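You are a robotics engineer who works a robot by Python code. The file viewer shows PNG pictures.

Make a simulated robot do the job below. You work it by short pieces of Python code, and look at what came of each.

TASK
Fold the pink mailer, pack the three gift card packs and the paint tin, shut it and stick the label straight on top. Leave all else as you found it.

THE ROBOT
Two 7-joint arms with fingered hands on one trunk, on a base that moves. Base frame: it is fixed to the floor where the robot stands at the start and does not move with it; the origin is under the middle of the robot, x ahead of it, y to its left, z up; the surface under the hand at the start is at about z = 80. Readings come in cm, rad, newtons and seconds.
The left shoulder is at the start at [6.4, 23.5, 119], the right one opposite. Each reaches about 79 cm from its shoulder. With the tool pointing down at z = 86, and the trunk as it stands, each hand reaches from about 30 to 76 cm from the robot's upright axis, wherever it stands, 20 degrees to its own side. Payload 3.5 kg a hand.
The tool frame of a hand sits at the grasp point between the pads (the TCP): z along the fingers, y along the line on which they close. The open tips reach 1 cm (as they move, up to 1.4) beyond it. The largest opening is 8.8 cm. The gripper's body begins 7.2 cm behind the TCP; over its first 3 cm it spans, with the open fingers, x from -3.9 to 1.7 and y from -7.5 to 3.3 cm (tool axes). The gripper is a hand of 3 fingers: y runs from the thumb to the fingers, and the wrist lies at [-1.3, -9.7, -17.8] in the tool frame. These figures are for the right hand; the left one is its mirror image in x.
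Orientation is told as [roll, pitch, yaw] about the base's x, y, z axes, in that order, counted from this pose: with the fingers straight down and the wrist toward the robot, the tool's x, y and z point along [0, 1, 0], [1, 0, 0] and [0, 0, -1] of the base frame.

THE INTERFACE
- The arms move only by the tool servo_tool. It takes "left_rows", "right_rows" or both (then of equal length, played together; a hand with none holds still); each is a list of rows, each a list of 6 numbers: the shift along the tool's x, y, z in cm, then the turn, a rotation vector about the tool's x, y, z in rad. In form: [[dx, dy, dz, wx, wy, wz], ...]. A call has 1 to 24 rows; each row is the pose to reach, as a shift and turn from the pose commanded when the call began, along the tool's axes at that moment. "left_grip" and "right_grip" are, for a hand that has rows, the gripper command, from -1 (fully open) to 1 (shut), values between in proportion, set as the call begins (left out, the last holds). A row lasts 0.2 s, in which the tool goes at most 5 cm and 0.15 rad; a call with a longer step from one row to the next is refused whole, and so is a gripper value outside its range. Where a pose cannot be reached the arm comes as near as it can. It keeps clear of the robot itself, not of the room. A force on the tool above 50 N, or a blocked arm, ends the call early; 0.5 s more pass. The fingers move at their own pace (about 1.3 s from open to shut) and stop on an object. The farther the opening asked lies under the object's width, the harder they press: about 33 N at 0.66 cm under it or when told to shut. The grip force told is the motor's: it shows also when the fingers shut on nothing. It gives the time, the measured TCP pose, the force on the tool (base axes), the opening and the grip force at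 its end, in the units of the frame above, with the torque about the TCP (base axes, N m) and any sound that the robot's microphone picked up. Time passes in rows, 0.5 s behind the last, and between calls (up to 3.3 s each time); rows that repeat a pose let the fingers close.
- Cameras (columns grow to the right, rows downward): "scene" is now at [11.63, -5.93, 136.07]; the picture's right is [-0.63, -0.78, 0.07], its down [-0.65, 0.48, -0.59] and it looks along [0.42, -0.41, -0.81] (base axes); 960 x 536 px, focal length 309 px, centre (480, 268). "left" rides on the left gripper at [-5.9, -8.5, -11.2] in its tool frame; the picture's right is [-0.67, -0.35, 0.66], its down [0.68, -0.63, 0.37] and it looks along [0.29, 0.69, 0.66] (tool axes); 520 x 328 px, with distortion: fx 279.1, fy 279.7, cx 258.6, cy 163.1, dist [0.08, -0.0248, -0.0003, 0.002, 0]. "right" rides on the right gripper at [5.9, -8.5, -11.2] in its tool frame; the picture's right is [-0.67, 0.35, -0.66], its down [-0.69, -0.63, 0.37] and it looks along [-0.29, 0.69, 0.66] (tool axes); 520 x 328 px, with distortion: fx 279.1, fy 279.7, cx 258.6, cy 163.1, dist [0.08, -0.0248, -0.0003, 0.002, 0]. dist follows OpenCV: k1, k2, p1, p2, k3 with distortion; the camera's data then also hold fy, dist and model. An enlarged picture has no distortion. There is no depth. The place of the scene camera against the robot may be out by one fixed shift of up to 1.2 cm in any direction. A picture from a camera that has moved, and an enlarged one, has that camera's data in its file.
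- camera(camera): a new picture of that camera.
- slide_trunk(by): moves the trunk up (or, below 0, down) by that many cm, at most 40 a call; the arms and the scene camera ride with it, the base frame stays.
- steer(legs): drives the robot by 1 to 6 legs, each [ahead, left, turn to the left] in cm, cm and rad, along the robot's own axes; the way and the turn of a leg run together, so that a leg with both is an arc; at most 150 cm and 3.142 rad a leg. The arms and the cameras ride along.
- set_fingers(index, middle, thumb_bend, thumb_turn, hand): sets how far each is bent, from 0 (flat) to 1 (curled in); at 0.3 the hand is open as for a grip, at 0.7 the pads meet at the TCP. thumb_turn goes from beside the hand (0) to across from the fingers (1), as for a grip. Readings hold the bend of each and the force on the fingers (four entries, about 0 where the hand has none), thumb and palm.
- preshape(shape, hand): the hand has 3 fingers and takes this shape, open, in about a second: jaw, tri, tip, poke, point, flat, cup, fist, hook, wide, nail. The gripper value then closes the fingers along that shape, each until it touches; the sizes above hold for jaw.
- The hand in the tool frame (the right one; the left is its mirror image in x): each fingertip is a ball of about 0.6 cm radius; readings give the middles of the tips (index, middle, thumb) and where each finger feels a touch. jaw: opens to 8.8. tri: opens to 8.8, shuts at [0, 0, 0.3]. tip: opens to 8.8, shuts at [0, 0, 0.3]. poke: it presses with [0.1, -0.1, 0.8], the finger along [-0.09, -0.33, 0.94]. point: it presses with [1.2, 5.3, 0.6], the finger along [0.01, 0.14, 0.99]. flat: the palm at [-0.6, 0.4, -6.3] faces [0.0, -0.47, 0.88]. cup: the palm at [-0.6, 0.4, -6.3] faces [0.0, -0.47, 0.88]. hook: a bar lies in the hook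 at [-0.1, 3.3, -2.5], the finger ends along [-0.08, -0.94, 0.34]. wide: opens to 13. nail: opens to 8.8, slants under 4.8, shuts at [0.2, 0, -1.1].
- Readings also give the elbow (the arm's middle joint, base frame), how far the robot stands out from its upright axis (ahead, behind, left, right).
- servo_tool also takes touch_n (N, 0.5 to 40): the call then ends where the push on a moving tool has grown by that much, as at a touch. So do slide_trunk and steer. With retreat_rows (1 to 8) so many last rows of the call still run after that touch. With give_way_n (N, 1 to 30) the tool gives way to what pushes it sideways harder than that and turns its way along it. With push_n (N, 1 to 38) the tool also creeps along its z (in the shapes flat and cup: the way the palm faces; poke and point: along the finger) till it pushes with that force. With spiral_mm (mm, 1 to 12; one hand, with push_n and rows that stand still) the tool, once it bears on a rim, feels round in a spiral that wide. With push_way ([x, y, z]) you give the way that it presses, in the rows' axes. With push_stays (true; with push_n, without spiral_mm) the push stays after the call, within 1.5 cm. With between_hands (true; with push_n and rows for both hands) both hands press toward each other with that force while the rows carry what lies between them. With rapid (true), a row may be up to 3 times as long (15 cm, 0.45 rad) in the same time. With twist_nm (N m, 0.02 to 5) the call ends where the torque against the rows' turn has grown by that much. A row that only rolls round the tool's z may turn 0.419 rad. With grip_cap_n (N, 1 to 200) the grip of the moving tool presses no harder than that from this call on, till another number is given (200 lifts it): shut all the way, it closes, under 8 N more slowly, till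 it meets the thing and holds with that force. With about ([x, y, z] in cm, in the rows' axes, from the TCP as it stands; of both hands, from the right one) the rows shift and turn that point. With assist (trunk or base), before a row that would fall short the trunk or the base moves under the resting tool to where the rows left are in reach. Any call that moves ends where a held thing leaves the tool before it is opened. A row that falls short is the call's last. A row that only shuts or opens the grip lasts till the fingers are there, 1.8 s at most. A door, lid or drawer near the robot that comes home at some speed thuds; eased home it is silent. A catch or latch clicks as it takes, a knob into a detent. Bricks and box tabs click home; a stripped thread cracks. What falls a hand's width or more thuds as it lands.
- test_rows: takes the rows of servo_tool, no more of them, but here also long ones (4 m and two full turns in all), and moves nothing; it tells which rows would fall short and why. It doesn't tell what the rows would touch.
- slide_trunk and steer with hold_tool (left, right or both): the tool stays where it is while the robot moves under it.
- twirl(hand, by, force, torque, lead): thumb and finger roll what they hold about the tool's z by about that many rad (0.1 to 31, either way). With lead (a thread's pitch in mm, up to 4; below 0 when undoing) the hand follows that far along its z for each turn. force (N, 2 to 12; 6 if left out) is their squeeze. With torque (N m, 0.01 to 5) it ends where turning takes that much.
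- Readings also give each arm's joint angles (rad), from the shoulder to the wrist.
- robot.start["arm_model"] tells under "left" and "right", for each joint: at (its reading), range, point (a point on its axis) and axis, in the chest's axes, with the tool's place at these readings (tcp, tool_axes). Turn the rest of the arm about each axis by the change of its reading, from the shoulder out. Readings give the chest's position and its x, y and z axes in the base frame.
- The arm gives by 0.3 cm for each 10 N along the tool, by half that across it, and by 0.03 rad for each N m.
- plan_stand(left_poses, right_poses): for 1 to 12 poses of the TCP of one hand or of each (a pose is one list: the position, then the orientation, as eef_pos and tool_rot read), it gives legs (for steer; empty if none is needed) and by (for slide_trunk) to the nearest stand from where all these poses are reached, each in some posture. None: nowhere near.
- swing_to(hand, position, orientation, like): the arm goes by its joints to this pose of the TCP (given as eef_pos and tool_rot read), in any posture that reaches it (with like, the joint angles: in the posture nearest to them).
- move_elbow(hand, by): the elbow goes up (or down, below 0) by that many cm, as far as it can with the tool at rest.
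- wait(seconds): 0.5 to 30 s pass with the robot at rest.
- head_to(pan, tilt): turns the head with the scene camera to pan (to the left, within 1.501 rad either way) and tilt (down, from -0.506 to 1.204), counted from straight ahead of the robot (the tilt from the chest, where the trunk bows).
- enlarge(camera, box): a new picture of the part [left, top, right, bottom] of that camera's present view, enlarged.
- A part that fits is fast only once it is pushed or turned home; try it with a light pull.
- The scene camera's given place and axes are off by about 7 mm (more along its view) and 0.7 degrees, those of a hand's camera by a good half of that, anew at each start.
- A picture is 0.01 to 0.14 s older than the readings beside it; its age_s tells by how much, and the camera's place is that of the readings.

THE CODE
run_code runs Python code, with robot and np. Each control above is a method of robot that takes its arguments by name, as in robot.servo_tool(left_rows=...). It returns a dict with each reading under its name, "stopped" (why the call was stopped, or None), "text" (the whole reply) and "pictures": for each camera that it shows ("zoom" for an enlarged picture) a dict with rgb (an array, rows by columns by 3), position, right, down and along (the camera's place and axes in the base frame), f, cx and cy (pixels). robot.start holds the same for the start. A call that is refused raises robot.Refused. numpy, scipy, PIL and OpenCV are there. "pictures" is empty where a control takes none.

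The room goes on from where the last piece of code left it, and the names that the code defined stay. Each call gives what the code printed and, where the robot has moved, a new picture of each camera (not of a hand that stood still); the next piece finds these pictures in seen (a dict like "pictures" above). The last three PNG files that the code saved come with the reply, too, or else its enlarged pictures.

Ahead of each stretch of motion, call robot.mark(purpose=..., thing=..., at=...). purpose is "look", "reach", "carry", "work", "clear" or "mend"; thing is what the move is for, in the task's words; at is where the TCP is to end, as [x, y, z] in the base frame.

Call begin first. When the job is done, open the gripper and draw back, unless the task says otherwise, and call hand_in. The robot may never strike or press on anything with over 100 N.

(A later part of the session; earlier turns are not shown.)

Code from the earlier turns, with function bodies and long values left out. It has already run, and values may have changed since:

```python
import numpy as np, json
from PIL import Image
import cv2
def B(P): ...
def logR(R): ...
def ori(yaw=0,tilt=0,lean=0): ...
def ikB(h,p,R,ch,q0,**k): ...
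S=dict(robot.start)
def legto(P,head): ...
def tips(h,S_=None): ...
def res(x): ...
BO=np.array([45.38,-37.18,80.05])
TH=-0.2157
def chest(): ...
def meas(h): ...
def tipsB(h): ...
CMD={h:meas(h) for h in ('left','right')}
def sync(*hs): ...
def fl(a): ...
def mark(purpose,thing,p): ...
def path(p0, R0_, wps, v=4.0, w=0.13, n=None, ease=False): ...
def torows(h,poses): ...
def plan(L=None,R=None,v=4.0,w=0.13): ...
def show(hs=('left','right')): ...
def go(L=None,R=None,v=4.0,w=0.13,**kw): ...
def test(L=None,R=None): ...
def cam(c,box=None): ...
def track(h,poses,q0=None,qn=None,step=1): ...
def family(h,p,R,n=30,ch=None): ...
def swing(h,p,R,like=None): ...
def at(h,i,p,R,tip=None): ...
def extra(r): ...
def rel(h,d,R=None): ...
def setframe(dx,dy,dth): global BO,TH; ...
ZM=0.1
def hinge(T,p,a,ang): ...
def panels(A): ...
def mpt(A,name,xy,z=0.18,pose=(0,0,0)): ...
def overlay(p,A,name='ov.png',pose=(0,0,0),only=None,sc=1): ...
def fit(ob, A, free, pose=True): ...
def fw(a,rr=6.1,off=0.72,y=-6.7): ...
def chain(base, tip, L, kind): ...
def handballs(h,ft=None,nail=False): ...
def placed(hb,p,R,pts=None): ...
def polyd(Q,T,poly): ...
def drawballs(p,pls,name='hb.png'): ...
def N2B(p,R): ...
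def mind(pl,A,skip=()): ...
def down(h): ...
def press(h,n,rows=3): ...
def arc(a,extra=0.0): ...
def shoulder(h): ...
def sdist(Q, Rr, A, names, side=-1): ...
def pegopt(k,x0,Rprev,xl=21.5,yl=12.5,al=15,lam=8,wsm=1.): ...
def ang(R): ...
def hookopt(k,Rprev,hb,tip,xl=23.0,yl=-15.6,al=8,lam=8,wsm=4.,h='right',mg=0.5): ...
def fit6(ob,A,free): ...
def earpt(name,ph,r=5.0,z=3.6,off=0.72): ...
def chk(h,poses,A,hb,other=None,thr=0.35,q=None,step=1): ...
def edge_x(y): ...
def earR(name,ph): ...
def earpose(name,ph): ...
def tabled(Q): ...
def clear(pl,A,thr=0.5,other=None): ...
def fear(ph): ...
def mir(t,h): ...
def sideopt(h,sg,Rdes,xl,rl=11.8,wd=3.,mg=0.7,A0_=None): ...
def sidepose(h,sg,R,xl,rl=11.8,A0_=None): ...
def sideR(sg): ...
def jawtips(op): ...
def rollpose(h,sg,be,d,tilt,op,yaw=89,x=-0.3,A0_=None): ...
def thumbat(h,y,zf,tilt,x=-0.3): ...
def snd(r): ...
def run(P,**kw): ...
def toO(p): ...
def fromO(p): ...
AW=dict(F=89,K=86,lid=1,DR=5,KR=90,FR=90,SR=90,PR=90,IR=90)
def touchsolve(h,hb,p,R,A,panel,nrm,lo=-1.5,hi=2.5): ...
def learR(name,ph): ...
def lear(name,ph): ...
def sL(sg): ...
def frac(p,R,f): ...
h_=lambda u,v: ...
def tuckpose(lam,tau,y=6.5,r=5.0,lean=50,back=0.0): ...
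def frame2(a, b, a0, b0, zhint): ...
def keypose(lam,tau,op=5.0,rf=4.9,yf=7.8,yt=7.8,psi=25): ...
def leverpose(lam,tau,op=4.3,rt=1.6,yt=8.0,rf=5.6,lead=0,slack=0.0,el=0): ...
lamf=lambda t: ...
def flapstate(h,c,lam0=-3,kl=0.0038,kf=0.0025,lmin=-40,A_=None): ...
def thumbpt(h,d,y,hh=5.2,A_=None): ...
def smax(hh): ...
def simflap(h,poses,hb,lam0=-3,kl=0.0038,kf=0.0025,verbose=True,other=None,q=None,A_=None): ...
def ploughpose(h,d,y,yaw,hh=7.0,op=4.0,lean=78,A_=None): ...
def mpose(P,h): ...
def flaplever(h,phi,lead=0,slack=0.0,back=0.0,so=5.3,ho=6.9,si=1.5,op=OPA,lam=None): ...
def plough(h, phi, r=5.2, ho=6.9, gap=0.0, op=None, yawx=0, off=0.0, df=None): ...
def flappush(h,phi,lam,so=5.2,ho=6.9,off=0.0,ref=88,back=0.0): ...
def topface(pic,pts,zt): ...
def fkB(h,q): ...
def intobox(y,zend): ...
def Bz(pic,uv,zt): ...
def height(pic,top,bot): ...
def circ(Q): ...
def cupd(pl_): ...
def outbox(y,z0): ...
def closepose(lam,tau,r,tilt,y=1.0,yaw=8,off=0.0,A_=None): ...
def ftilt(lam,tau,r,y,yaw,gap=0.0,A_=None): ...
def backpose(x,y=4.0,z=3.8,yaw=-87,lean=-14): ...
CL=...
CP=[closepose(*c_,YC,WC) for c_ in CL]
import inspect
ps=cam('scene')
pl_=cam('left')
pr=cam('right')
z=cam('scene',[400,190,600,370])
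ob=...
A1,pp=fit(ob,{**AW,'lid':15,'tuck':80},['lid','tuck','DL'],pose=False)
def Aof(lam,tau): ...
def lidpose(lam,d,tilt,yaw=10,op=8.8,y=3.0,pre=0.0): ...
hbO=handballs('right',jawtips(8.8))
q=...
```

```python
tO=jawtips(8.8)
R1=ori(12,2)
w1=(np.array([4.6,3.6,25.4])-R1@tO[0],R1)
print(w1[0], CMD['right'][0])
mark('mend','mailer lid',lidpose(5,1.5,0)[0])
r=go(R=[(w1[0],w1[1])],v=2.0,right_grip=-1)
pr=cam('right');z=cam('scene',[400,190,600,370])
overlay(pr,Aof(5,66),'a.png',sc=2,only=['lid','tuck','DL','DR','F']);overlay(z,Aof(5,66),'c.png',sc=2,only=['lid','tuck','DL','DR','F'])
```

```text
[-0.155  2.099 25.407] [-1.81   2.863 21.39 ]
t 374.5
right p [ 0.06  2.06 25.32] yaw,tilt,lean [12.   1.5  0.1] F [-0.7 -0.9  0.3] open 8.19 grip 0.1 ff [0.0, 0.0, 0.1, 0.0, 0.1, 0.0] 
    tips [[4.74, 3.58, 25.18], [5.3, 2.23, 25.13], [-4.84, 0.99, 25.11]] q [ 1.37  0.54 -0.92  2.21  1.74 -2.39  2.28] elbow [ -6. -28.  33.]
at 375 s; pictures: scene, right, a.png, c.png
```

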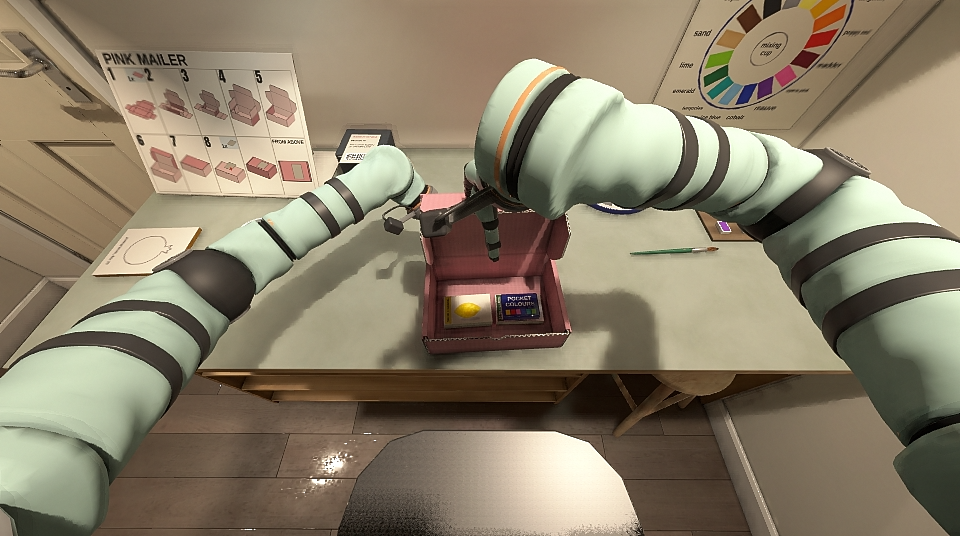

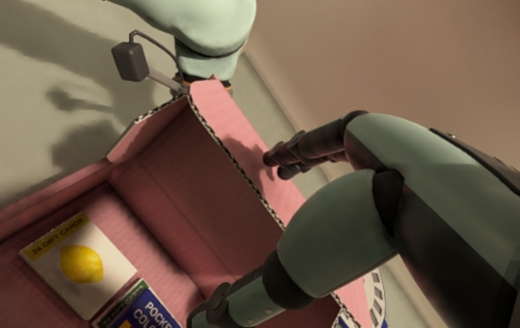

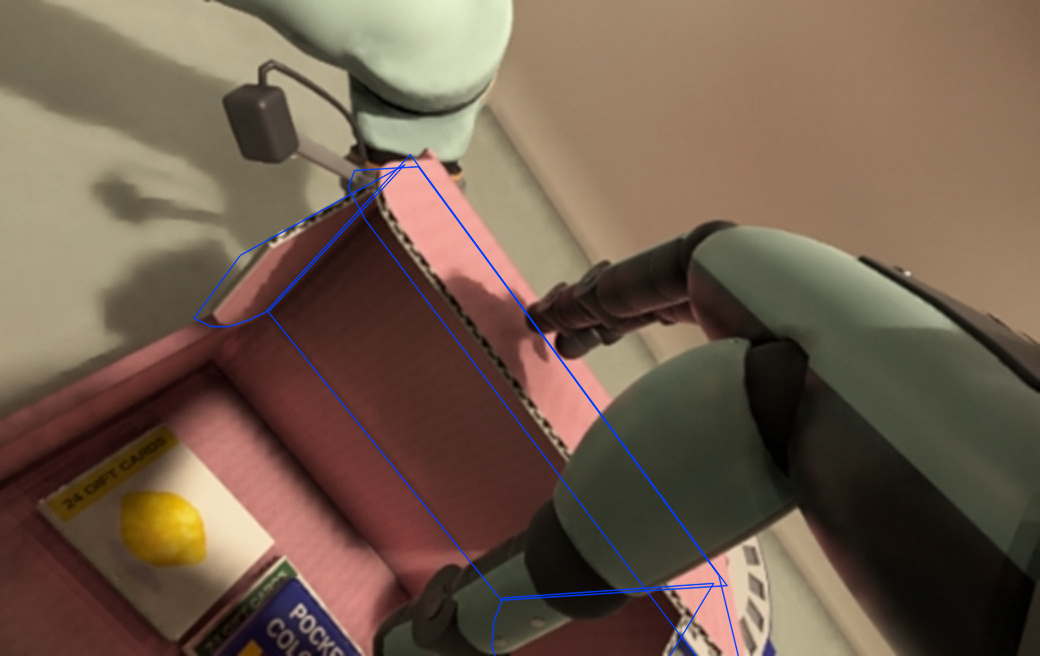

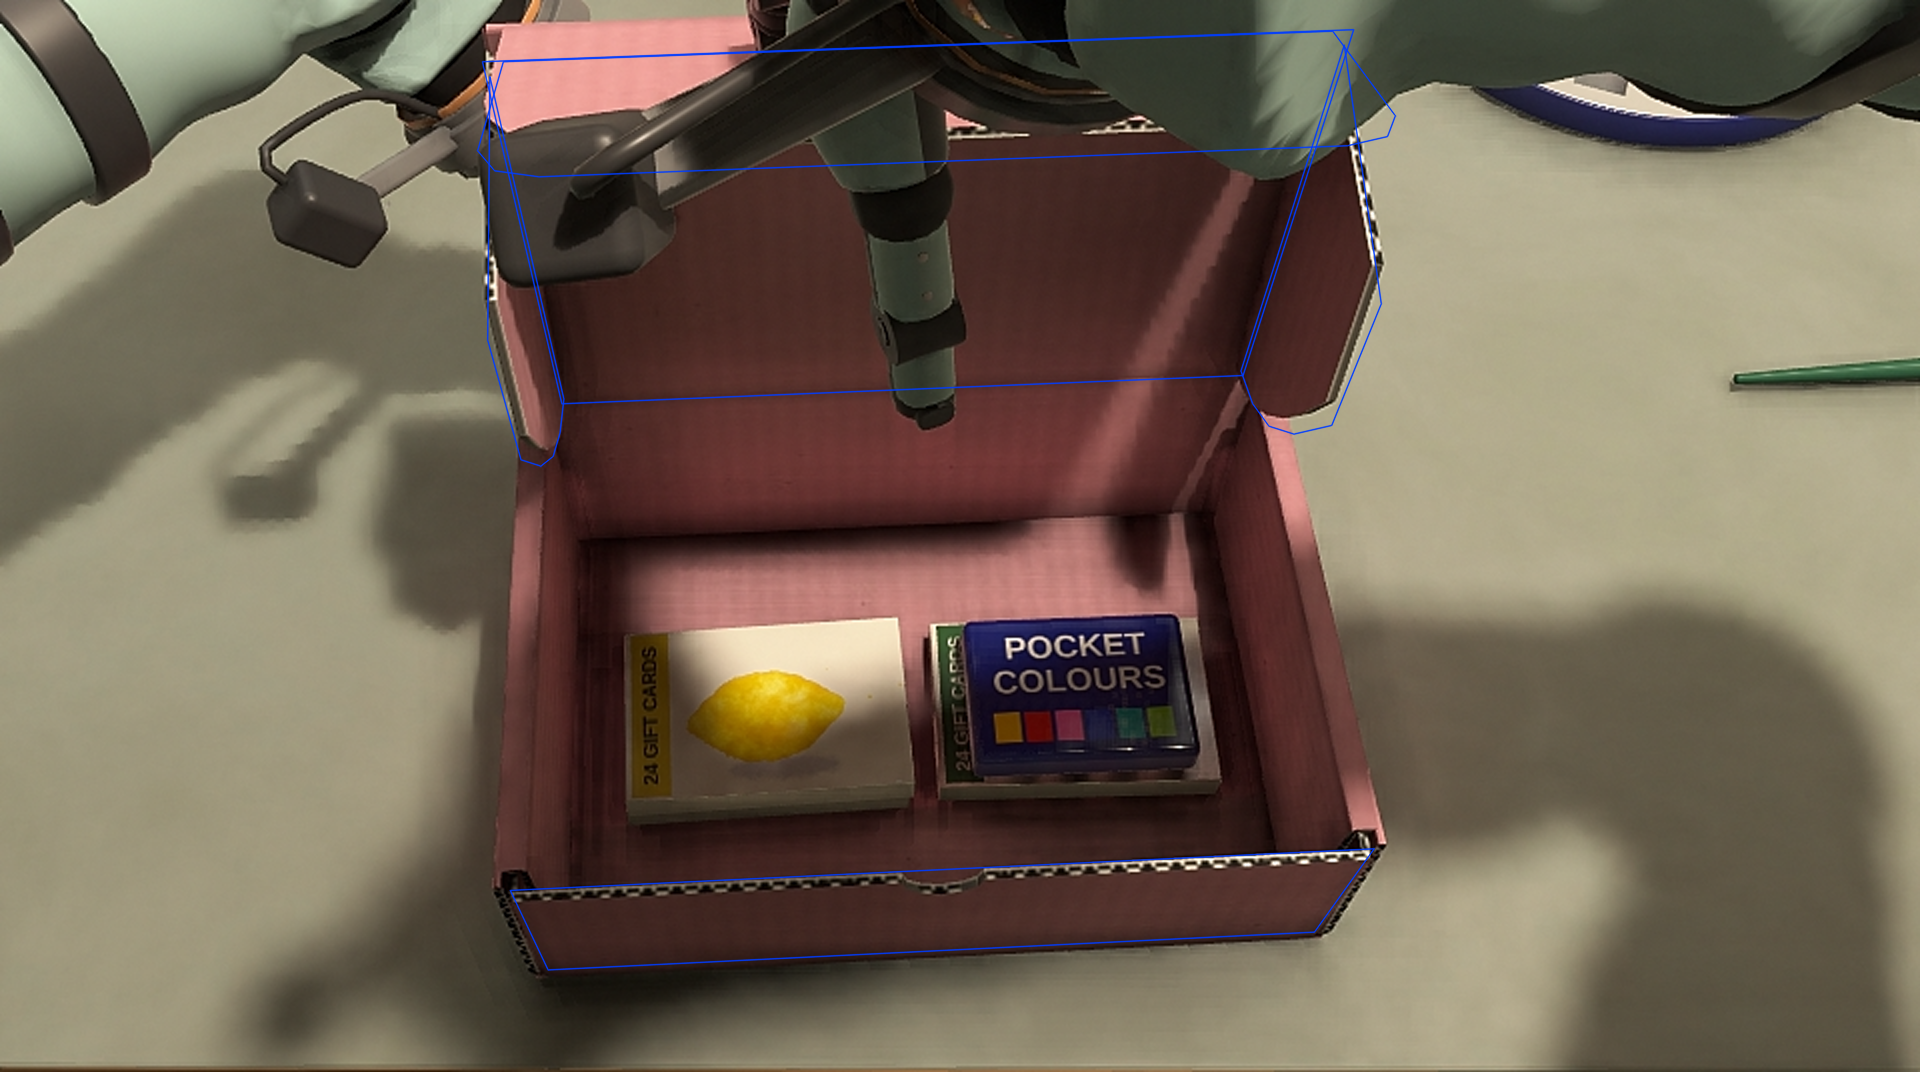

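```python
ob=[(pr,'lid',(30.1,10.8),h_(428,150)),(pr,'DL',(27.1,17.15),h_(271,243)),(pr,'DL',(21.7,17.15),h_(214,316)),(pr,'tuck',(36.9,8.8),h_(384,208)),
    (z,'lid',(30.1,10.8),h_(486,28)),(z,'DL',(21.7,17.15),h_(492,299)),(z,'DR',(21.7,-17.15),h_(1381,263)),(z,'DR',(18.6,-15.4),h_(1334,401)),(z,'DL',(18.6,15.4),h_(524,436))]
A1,pp=fit(ob,Aof(2,66),['lid','tuck','DL','DR'],pose=False)
overlay(z,A1,'c.png',sc=2,only=['lid','tuck','DL','DR','F'])
z2=cam('scene',[530,220,590,285]);overlay(z2,A1,'b.png',only=['lid','DR','IR','SR','K']);Image.fromarray(z2['rgb']).save('a.png')
```

```text
pose [0. 0. 0.] {'lid': -7.4, 'tuck': 92.3, 'DL': 86.4, 'DR': 70.8} res [ 12.7  -5.6  20.3 -19.6  10.1 -17.2   5.5   6.    2.5 -24.4   6.7  43.3   7.7  38.8   2.8  -8.5   2.8  -6.3]
at 377 s; pictures: c.png, b.png, a.png
```

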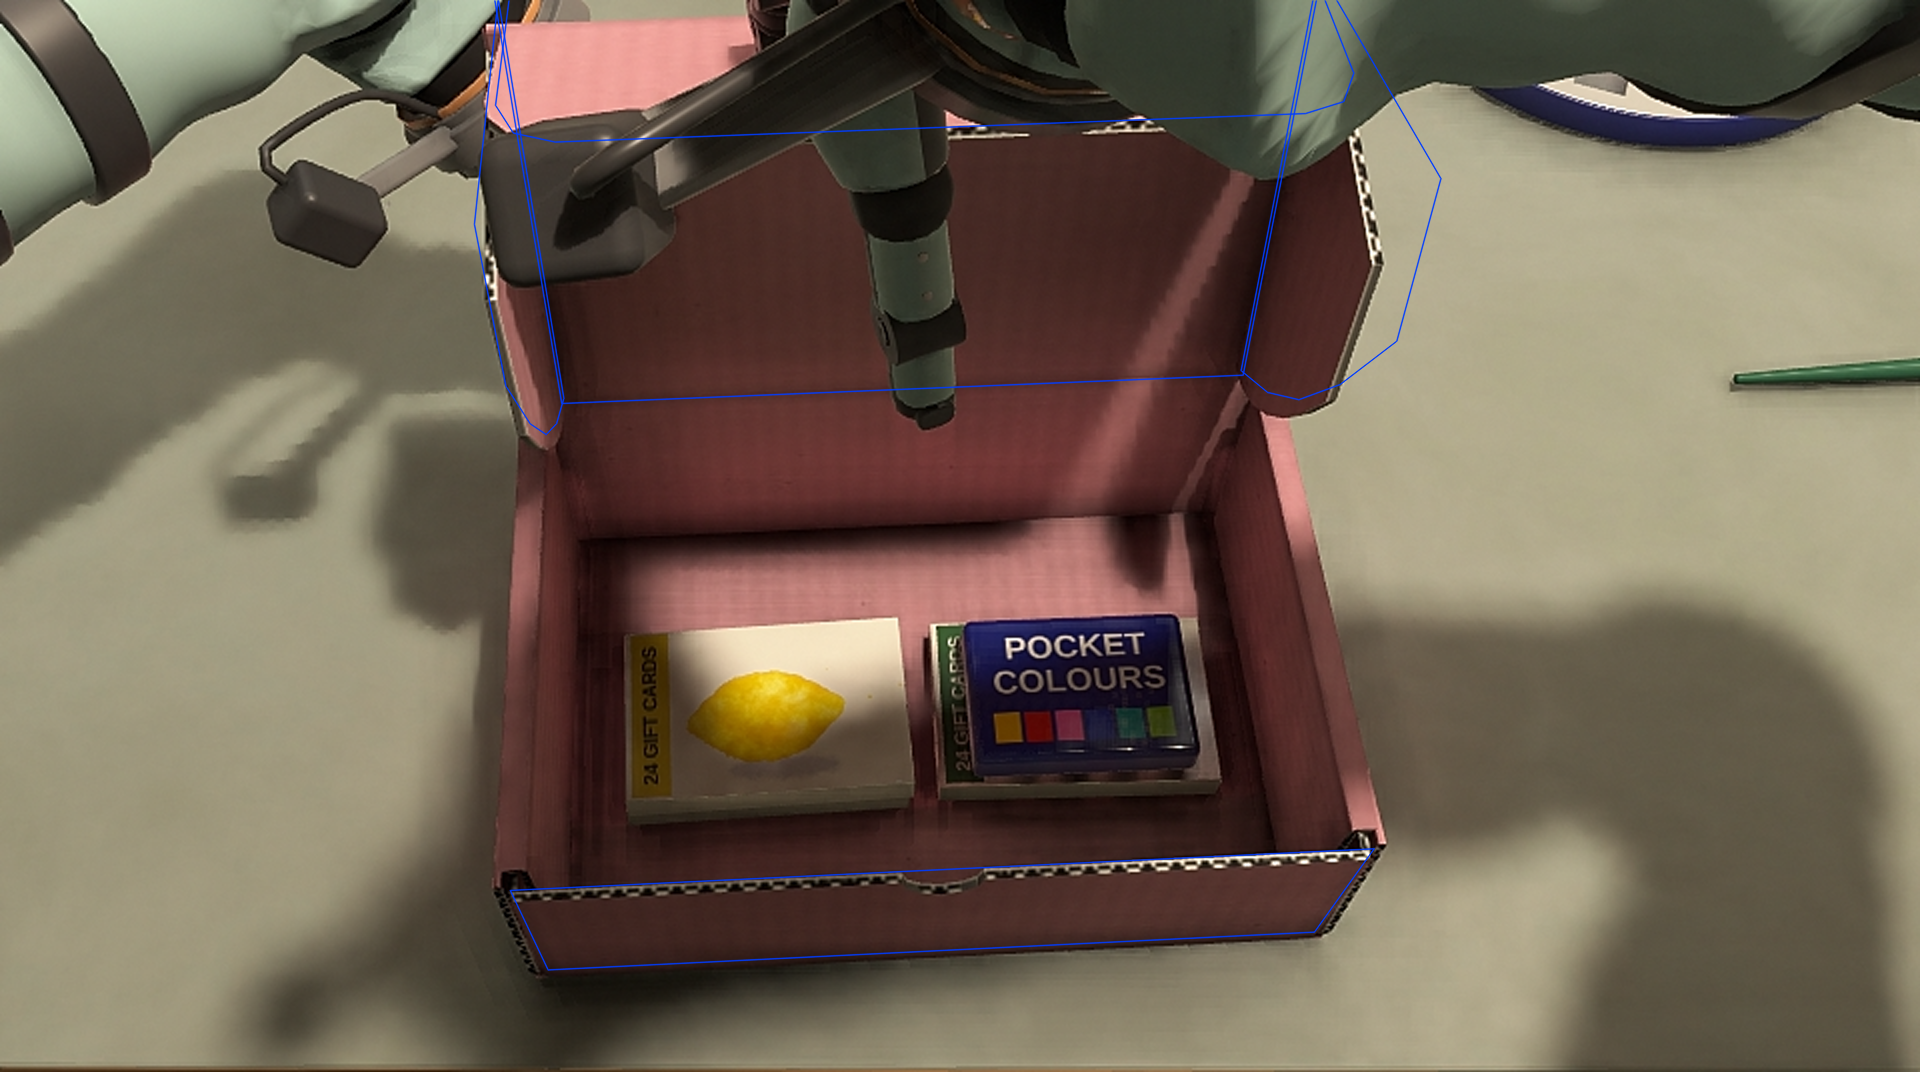

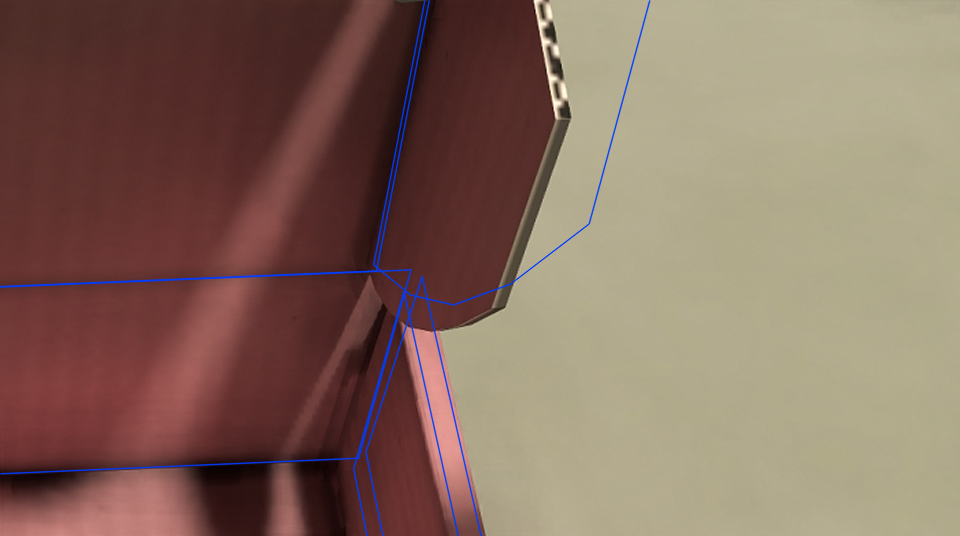

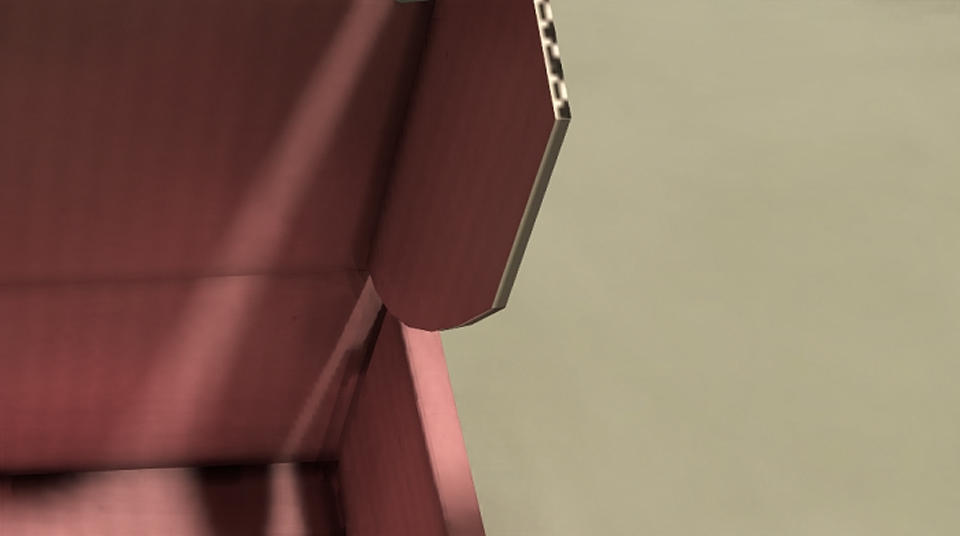

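```python
ob=[(pr,'lid',(30.1,10.8),h_(428,150)),(pr,'DL',(27.1,17.15),h_(271,243)),(pr,'DL',(21.7,17.15),h_(214,316)),(pr,'tuck',(36.9,8.8),h_(384,208)),
    (z,'lid',(30.1,10.8),h_(486,28)),(z,'DL',(27.1,17.15),h_(492,299)),(z,'DR',(27.1,-17.15),h_(1381,263)),(z,'DR',(21.7,-17.15),h_(1334,401)),(z,'DL',(21.7,17.15),h_(524,436))]
A1,pp=fit(ob,Aof(2,66),['lid','tuck','DL','DR'],pose=False)
print(mpt(A1,'lid',(30.1,0)),mpt(A1,'tuck',(36.9,0)))
l0=A1['lid'];t0=A1['tuck']
pa,Ra=lidpose(l0,1.5,2,yaw=8,pre=-0.45)
WP=[(pa+[-1.2,0,3.4],Ra),(pa+[0.1,0,2.0],Ra),(pa,Ra)]
P=path(*CMD['right'],WP,1.0,.1)
chk('right',P,A1,hbO,thr=0.6,step=2)
print(tipsB('right'),S['right_fingertips'])
```

```text
pose [0. 0. 0.] {'lid': 0.8, 'tuck': 71.7, 'DL': 90.6, 'DR': 87.3} res [-0.6 -1.4 -0.1  0.1 -1.  -2.4  1.2  1.4 -0.7  1.2  0.8  0.1 -0.1  0.2  0.1 -0.4  0.8 -0.9]
[ 8.576  0.    22.482] [ 2.258  0.    24.782]
0 [ 0.9  2.  25.1] [11.  2.  0.] [ 1.34  0.54 -0.91  2.19  1.71 -2.38  2.26] 0.0 []
2 [ 2.7  1.9 24.6] [9. 2. 0.] [ 1.31  0.52 -0.9   2.13  1.65 -2.37  2.21] 0.0 []
4 [ 4.4  1.8 23.6] [8. 2. 0.] [ 1.27  0.5  -0.88  2.08  1.57 -2.34  2.13] 0.0 [('lid', 'i2', 0.6), ('tuck', 'i2', 0.6)]
5 [ 5.   1.8 22.9] [8. 2. 0.] [ 1.25  0.49 -0.88  2.06  1.52 -2.31  2.08] 0.0 [('lid', 'i2', 0.6), ('tuck', 'i2', 0.6)]
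6 [ 4.9  1.8 21.9] [8. 2. 0.] [ 1.22  0.48 -0.88  2.06  1.49 -2.3   2.07] 0.0 [('lid', 'i1', 0.6), ('lid', 'i2', 0.3), ('tuck', 'i1', 0.6), ('tuck', 'i2', 0.3)]
7 [ 4.9  1.8 20.9] [8. 2. 0.] [ 1.19  0.48 -0.89  2.06  1.45 -2.28  2.05] 0.0 [('lid', 'i1', 0.1), ('lid', 'i2', 0.1), ('tuck', 'i1', 0.1), ('tuck', 'i2', 0.1), ('tuck', 't0', 0.3), ('tuck', 't1', 0.3)]
[[ 4.742  3.581 25.178]
 [ 5.297  2.226 25.133]
 [-4.841  0.994 25.109]] [[0.51, 4.89, 0.27], [-0.93, 5.15, 0.32], [-0.03, -5.02, 0.08]]
at 377 s; pictures: none, as the robot has not moved
```

```python
pa,Ra=lidpose(l0,1.4,0,yaw=8,pre=-0.55)
WP=[(pa+[-1.2,0,3.2],Ra,2.5),(pa+[0.1,0,1.8],Ra,2.0),(pa,Ra,1.2)]
mark('reach','mailer lid',pa)
r=go(R=WP,quiet=True);show(['right'])
ST=[(6,1.55,0),(14,1.75,-1),(22,1.95,-3),(30,2.15,-4),(36,2.35,-5)]
WP=[lidpose(l,d,t,yaw=8) for l,d,t in ST]
mark('work','mailer lid',WP[-1][0])
r=go(R=WP,v=0.6,touch_n=5)
pr=cam('right');z=cam('scene',[400,190,600,370])
overlay(pr,Aof(36,70),'a.png',sc=2,only=['lid','tuck','DL','DR','F']);overlay(z,Aof(36,70),'c.png',sc=2,only=['lid','tuck','DL','DR','F'])
pl_=cam('left');overlay(pl_,Aof(36,70),'b.png',sc=2,only=['lid','DL','K','SL'])
```

```text
stopped: None {'right_touch': [[0.65, 3.78, -1.38], None, None]}
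right p [ 5.15  1.96 21.11] yaw,tilt,lean [ 8.  -0.5 -0.1] F [ 0.7 -0.4  0.5] open 8.22 grip 0.0 ff [0.6, 0.0, 0.1, 0.1, 0.0, 0.0] 
    tips [[10.02, 3.18, 20.85], [10.15, 1.71, 20.78], [0.18, 1.22, 21.07]] q [ 1.22  0.46 -0.88  2.02  1.51 -2.31  2.05] elbow [ -7. -27.  28.]
stopped: None {'right_touch': [[0.53, 4.49, 0.46], [-0.89, 4.52, 0.64], [0.13, -3.79, -2.17]]}
t 381.8
right p [-2.88  2.05 18.89] yaw,tilt,lean [ 7.8 -4.8 -0.1] F [1.6 0.2 1.8] open 8.22 grip 0.2 ff [2.1, 0.4, 0.1, 0.0, 0.3, 0.0] 
    tips [[1.97, 3.25, 18.25], [2.08, 1.78, 18.19], [-7.84, 1.34, 19.23]] q [ 1.28  0.51 -1.05  2.24  1.72 -2.41  2.44] elbow [ -7. -28.  30.]
at 382 s; pictures: scene, right, a.png, c.png, b.png
```

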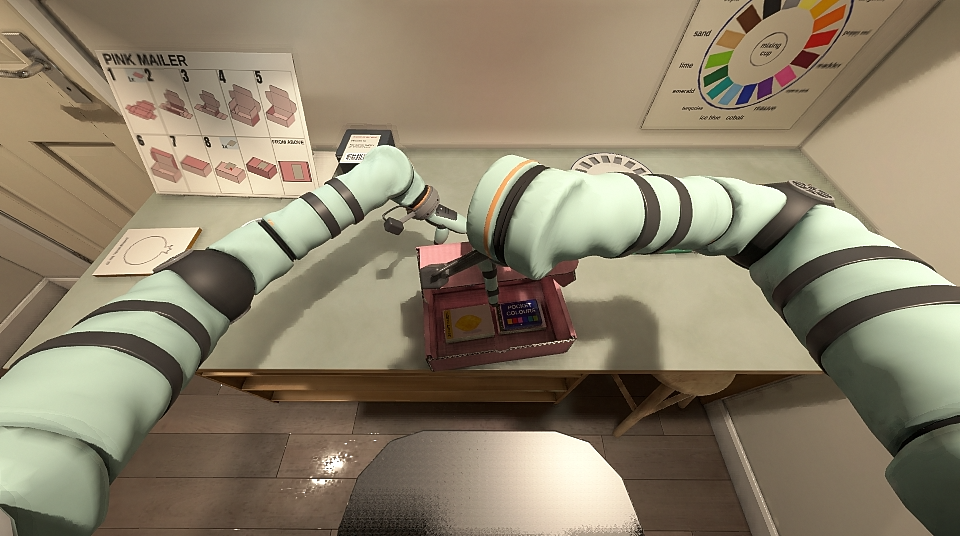

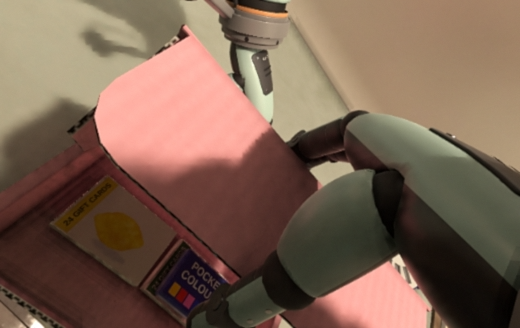

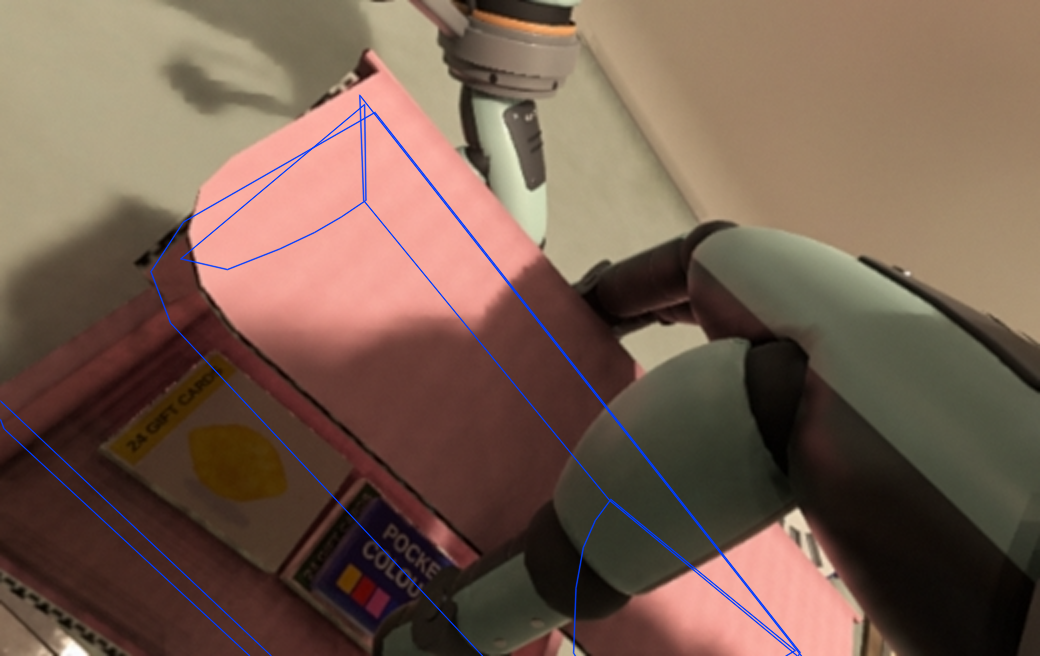

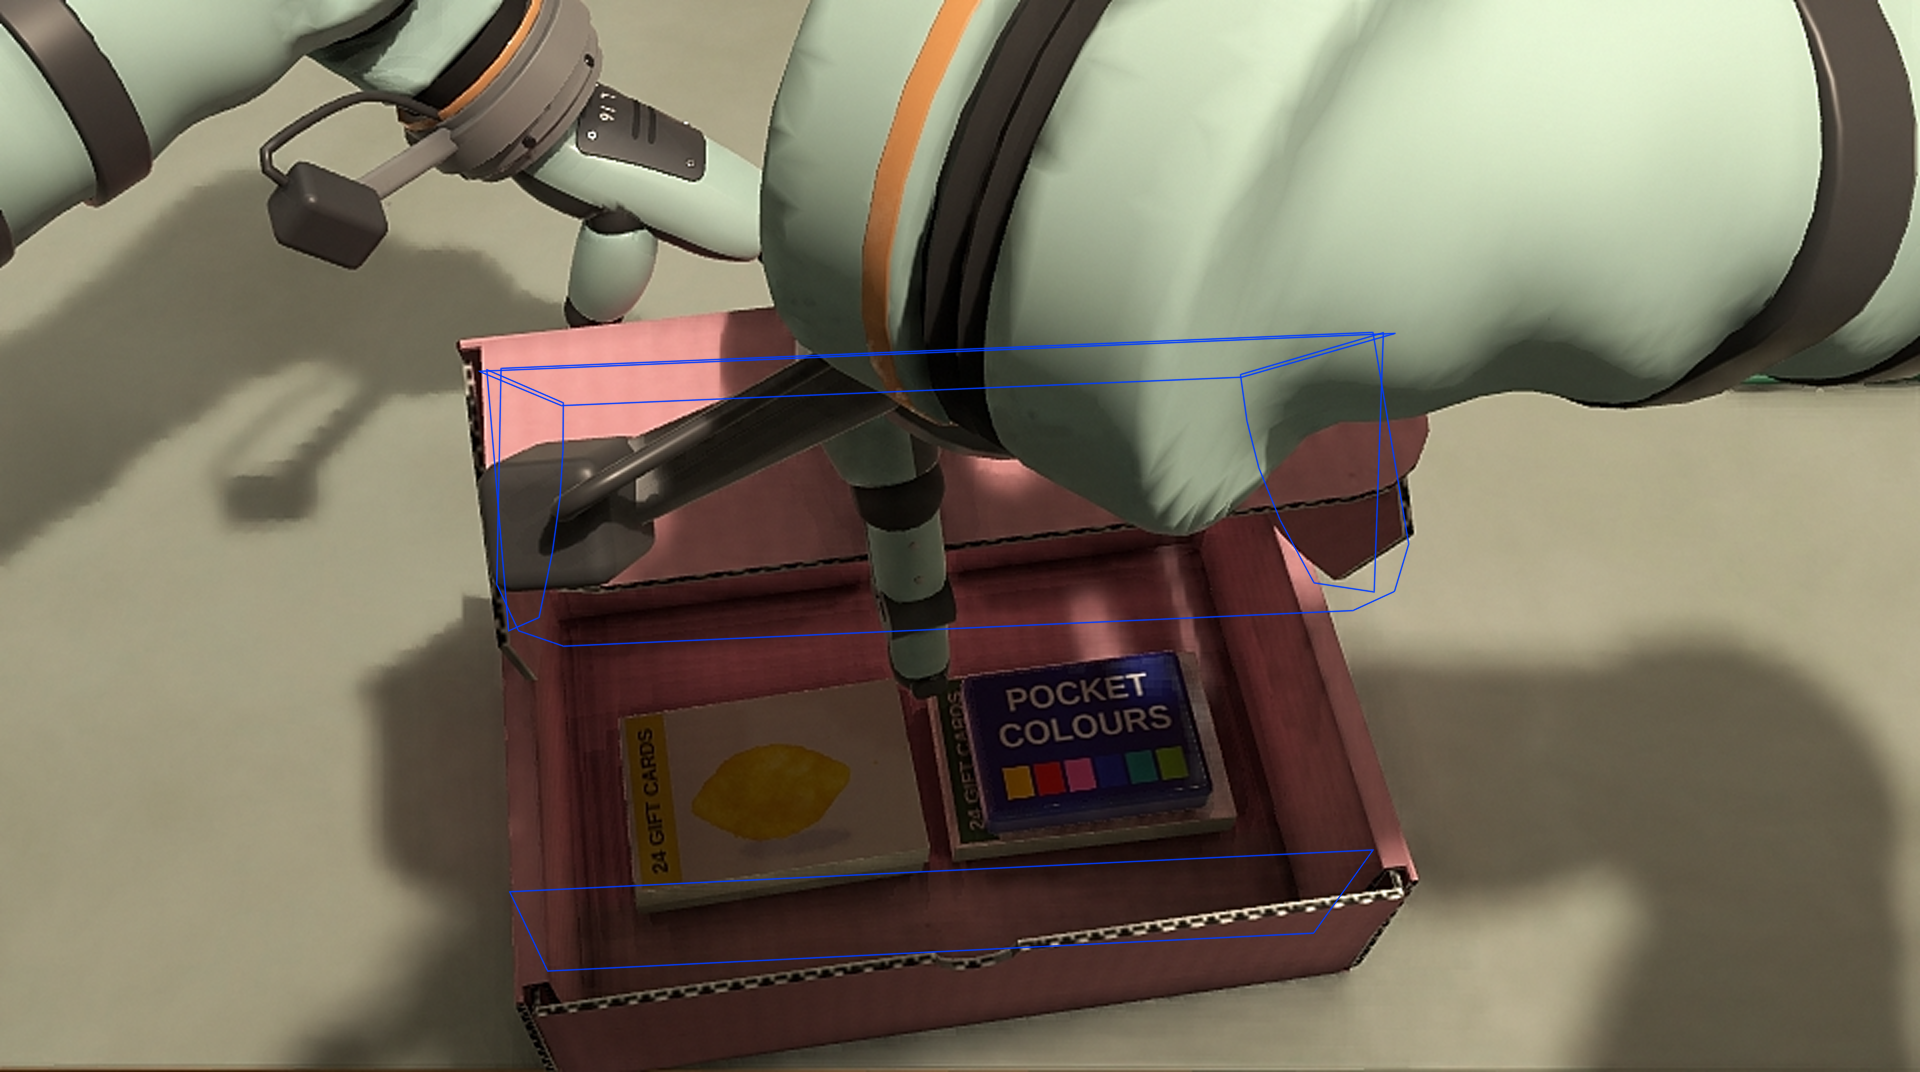

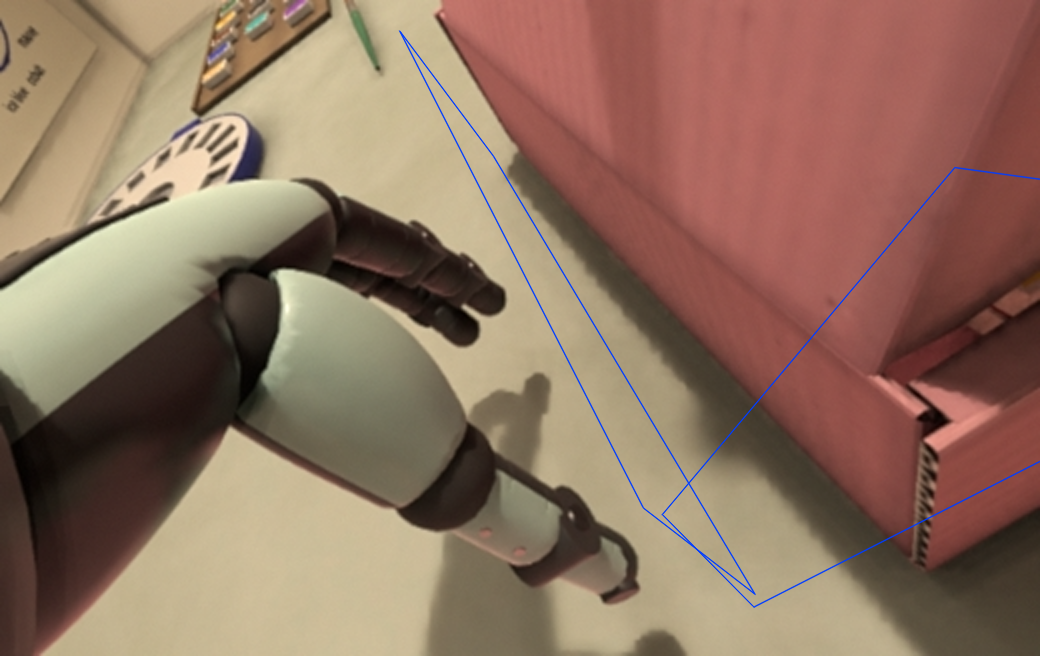

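```python
ob=[(pr,'lid',(30.1,10.8),h_(367,50)),(pr,'DL',(27.1,17.15),h_(138,263)),(pr,'tuck',(36.9,8.8),h_(200,285)),
    (z,'lid',(30.1,10.8),h_(459,344)),(z,'DL',(27.1,17.15),h_(501,645)),(z,'DL',(21.7,17.15),h_(534,680)),(z,'DR',(27.1,-17.15),h_(1411,533)),(z,'DR',(21.7,-17.15),h_(1338,579)),
    (z,'F',(-15.05,11.6),h_(536,1008)),(z,'F',(-15.05,-11.6),h_(1402,886)),(z,'F',(-7.7,-11.6),h_(1345,968)),
    (pl_,'lid',(15.1,10.8),h_(878,374)),(pl_,'K',(15.1,-11.6),h_(440,14)),(pl_,'K',(7.7,11.6),h_(916,562))]
A1,pp=fit(ob,Aof(25,70),['lid','tuck','DL','DR','K'],pose=True)
overlay(z,A1,'c.png',pose=pp,sc=2,only=['lid','tuck','DL','DR','F'])
z2=cam('scene',[535,245,595,310]);Image.fromarray(z2['rgb']).save('a.png')
z3=cam('left',[400,110,520,240]);Image.fromarray(z3['rgb']).save('b.png')
```

```text
pose [-2.207  0.053  0.092] {'lid': 17.6, 'tuck': 66.9, 'DL': 90.2, 'DR': 86.9, 'K': 91.6} res [-1.3 -0.8  1.4  0.4  0.9  0.7 -2.2  2.7  0.4  0.1 -2.2 -0.2 -1.3 -1.1  1.  -1.4 -2.4  1.4  1.4  0.7 -2.5 -0.4  0.1 -1.2 -1.8 -2.  -2.4 -1.5]
at 382 s; pictures: c.png, a.png, b.png
```

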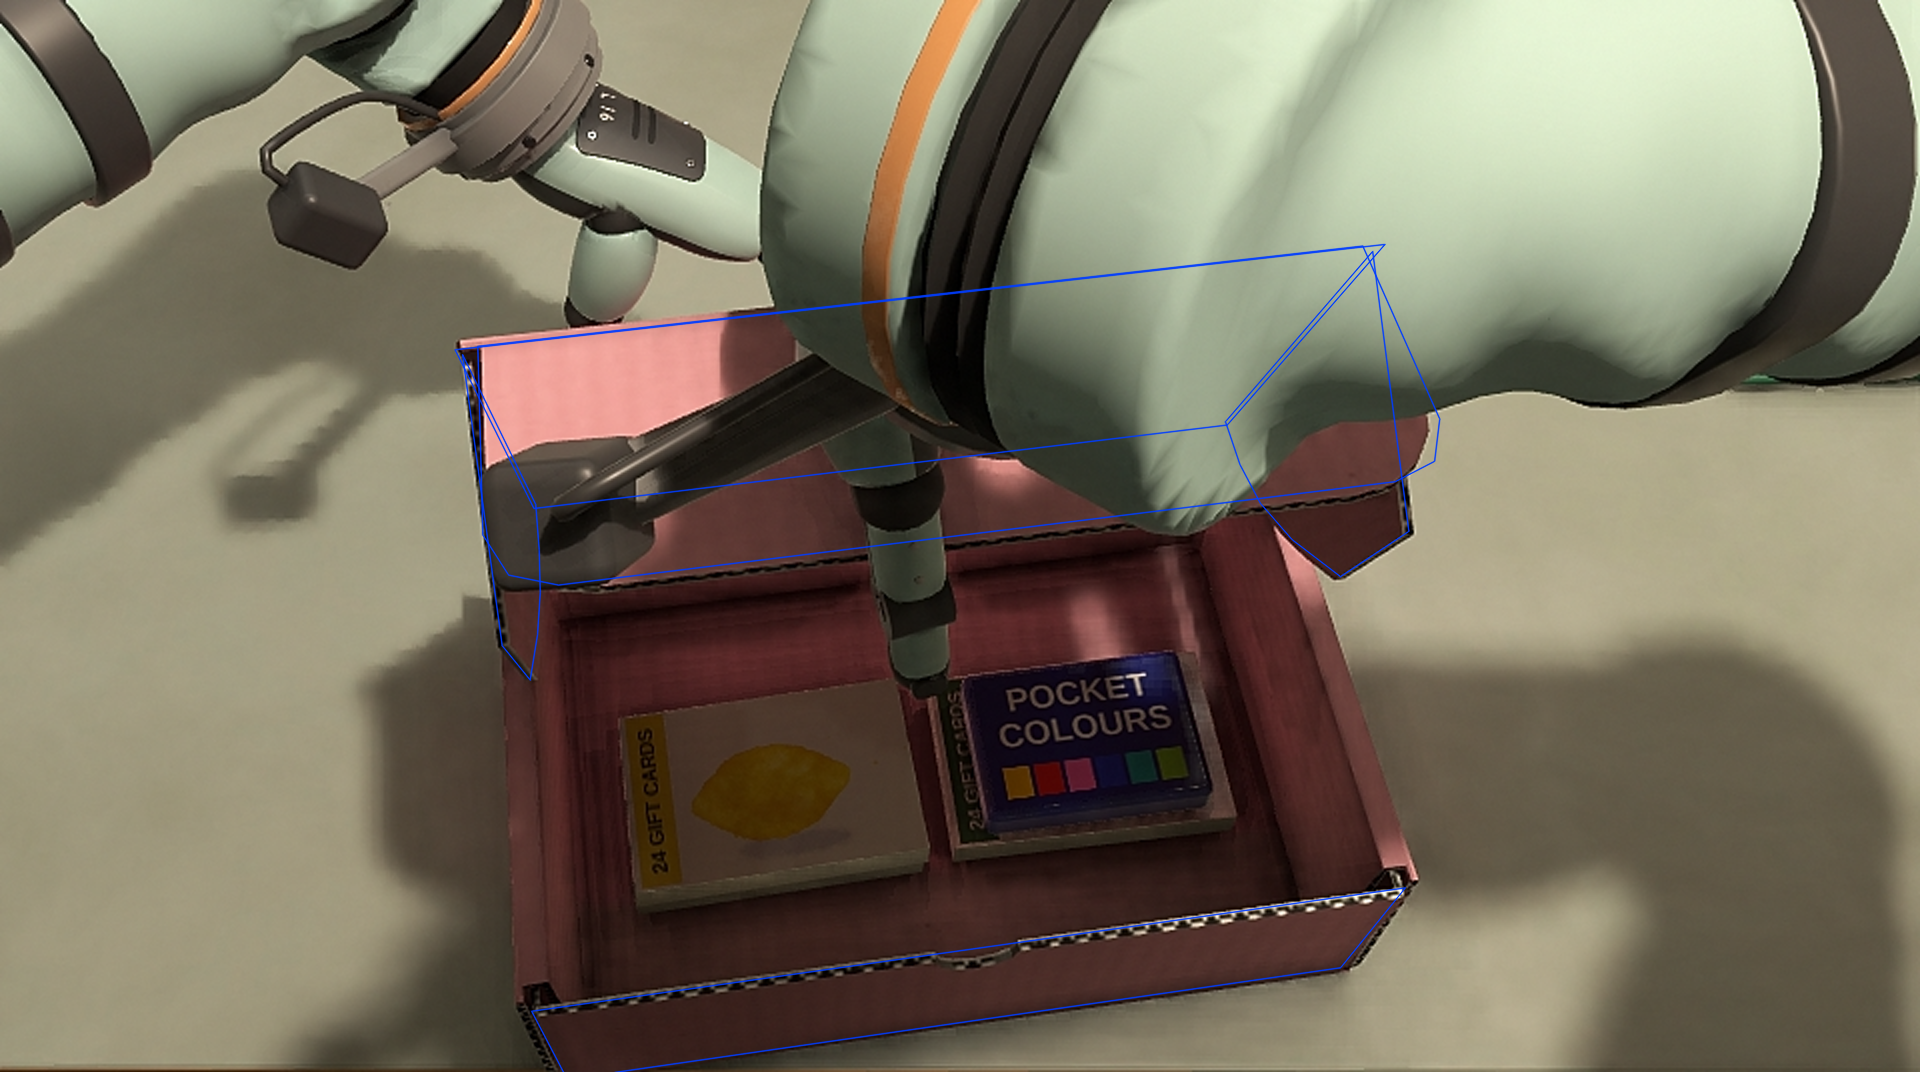

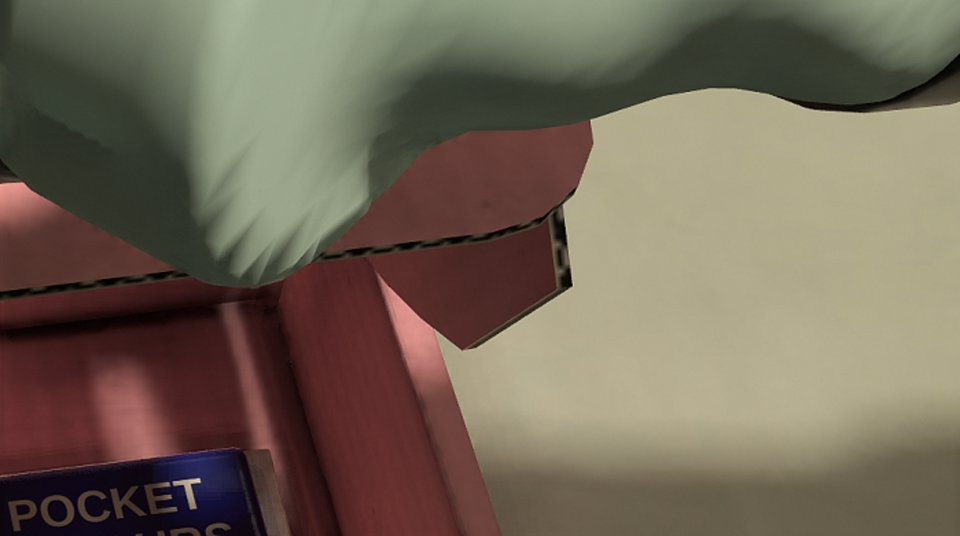

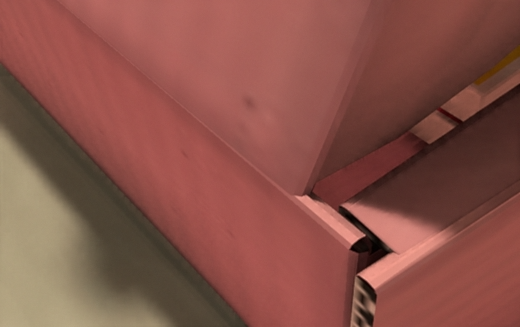

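```python
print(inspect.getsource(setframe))
setframe(pp);AW.update({'K':91.6});print(BO,TH)
show()
def lidloc(A,p):
    T=panels(A)['lid'][0];L=(np.array(p)-T[:3,3])@T[:3,:3];return np.round([30.1-L[0],L[1],ZM-0.09-L[2]],2)
print([lidloc(Aof(17.6,67),t) for t in tipsB('right')])
print(B(np.array([[0,0,0]])) , [tabled(np.array([[x,y,-1.]])) for x,y in [(-7.9,11.9),(-7.9,-11.9)]])
```

```text
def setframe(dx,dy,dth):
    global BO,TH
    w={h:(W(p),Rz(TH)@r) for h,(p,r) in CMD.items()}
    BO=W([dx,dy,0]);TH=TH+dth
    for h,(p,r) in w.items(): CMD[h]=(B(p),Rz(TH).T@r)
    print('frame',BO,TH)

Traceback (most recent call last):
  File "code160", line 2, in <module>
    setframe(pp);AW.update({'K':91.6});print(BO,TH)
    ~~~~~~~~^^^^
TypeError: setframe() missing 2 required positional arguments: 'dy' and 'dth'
at 382 s; pictures: none, as the robot has not moved
```

```python
setframe(*pp);AW.update({'K':91.6})
show()
def lidloc(A,p):
    T=panels(A)['lid'][0];L=(np.array(p)-T[:3,3])@T[:3,:3];return np.round([30.1-L[0],L[1],ZM-0.09-L[2]],2)
print([lidloc(Aof(17.6,67),t) for t in tipsB('right')])
for l,d,t in [(17.6,3.6,-5),(24,3.75,-5),(30,3.9,-5),(36,4.0,-5),(42,4.1,-6)]:
    p,R=lidpose(l,d,t,yaw=2.5,y=2.9);q,e,pts=ikB('right',p,R,chest(),np.array(S['right_joint angles']),it=20)
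    print(l,p.round(2),q.round(2),round(e,2),clear(placed(hbO,p,R,pts),Aof(l,67),0.5))
```

```text
frame [ 33.658 -36.054  80.05 ] -0.07578929605577352
left p [13.23  5.14  4.18] yaw,tilt,lean [-91.4   0.1 -14.1] F [-0.6 -1.2 -0.3] open 7.66 grip 0.1 ff [0.0, 0.0, 0.0, 0.0, 0.0, 0.0] 
    tips [[12.57, 0.75, 3.97], [13.92, 0.68, 3.51], [13.26, 9.63, 3.88]] q [ 1.01  0.54 -0.87  1.21  2.05 -1.46 -0.35] elbow [-2. 35. 24.]
right p [-0.48  2.05 18.89] yaw,tilt,lean [ 2.5 -4.8 -0.1] F [1.6 0.  1.8] open 8.22 grip 0.2 ff [2.1, 0.4, 0.1, 0.0, 0.3, 0.0] 
    tips [[4.45, 2.8, 18.25], [4.43, 1.33, 18.19], [-5.49, 1.8, 19.23]] q [ 1.28  0.51 -1.05  2.24  1.72 -2.41  2.44] elbow [ -7. -28.  30.]
[array([3.84, 2.8 , 0.57]), array([3.89, 1.33, 0.53]), array([-0.35,  1.8 , -8.49])]
17.6 [-0.5   2.21 19.1 ] [ 1.27  0.51 -1.04  2.23  1.72 -2.41  2.43] 0.0 [('lid', 'i1', 0.4), ('lid', 'i2', -0.0), ('lid', 'm2', 0.1), ('tuck', 't1', -0.4), ('tuck', 't2', 0.0)]
24 [-1.65  2.21 18.55] [ 1.27  0.51 -1.07  2.26  1.72 -2.42  2.48] 0.0 [('lid', 'i2', -0.0), ('lid', 'm2', 0.1), ('tuck', 't1', -0.4), ('tuck', 't2', -0.4)]
30 [-2.63  2.21 17.92] [ 1.27  0.51 -1.1   2.29  1.72 -2.43  2.52] 0.0 [('lid', 'i2', -0.0), ('lid', 'm2', 0.0), ('tuck', 't1', 0.3), ('tuck', 't2', -0.3)]
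36 [-3.57  2.21 17.24] [ 1.26  0.51 -1.13  2.32  1.71 -2.43  2.56] 0.0 [('lid', 'i2', -0.0), ('lid', 'm2', 0.0), ('tuck', 't2', -0.3)]
42 [-4.53  3.55 16.69] [ 1.29  0.46 -1.17  2.3   1.73 -2.44  2.62] 0.0 [('lid', 'i2', 0.0), ('lid', 'm2', -0.0), ('tuck', 't2', 0.5)]
at 382 s; pictures: none, as the robot has not moved
```

```python
def lidpose(lam,d,tilt,yaw=2.5,op=8.8,y=2.05,pre=0.0):
    t=jawtips(op);T=panels(Aof(lam,60))['lid'][0];R=ori(yaw,tilt);n=-T[:3,2]
    c=(T@np.array([30.1-d,y,ZM-0.09-0.6+pre,1]))[:3]
    f=t[:2]@R.T;i=np.argmin(f@n);p=c-f[i];p[1]=y-f[:,1].mean()
    return (p,R)
WP=[lidpose(l,d,t) for l,d,t in [(23,4.0,-5),(28,4.15,-5),(32,4.25,-5)]]
print([w[0].round(2) for w in WP],CMD['right'][0])
mark('work','mailer lid',WP[-1][0])
r=go(R=WP,v=0.5,touch_n=5)
def look3(A,pose=(0,0,0),box=[400,210,600,390]):
    global pr,z,pl_
    pr=cam('right');z=cam('scene',box);pl_=cam('left')
    overlay(pr,A,'a.png',pose=pose,sc=2,only=['lid','tuck','DL','DR','F']);overlay(z,A,'c.png',pose=pose,sc=2,only=['lid','tuck','DL','DR','F'])
    overlay(pl_,A,'b.png',pose=pose,sc=2,only=['lid','K','SL'])
look3(Aof(32,72))
```

```text
[array([-1.36,  2.03, 18.4 ]), array([-2.17,  2.03, 17.88]), array([-2.78,  2.03, 17.44])] [-0.659  1.855 19.086]
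stopped: None {'right_touch': [[0.47, 4.76, 0.25], [-0.89, 4.78, 0.49], [0.04, -4.28, -1.28]]}
t 383.5
right p [-2.75  2.   17.49] yaw,tilt,lean [ 2.5 -4.3 -0.1] F [ 1.6 -1.2  4.6] open 7.88 grip 0.1 ff [3.8, 2.7, 0.0, 0.0, 2.7, 0.0] 
    tips [[2.35, 2.74, 16.81], [2.33, 1.37, 16.81], [-7.62, 1.87, 17.83]] q [ 1.26  0.5  -1.11  2.3   1.71 -2.44  2.53] elbow [ -7. -27.  29.]
at 384 s; pictures: scene, right, a.png, c.png, b.png
```

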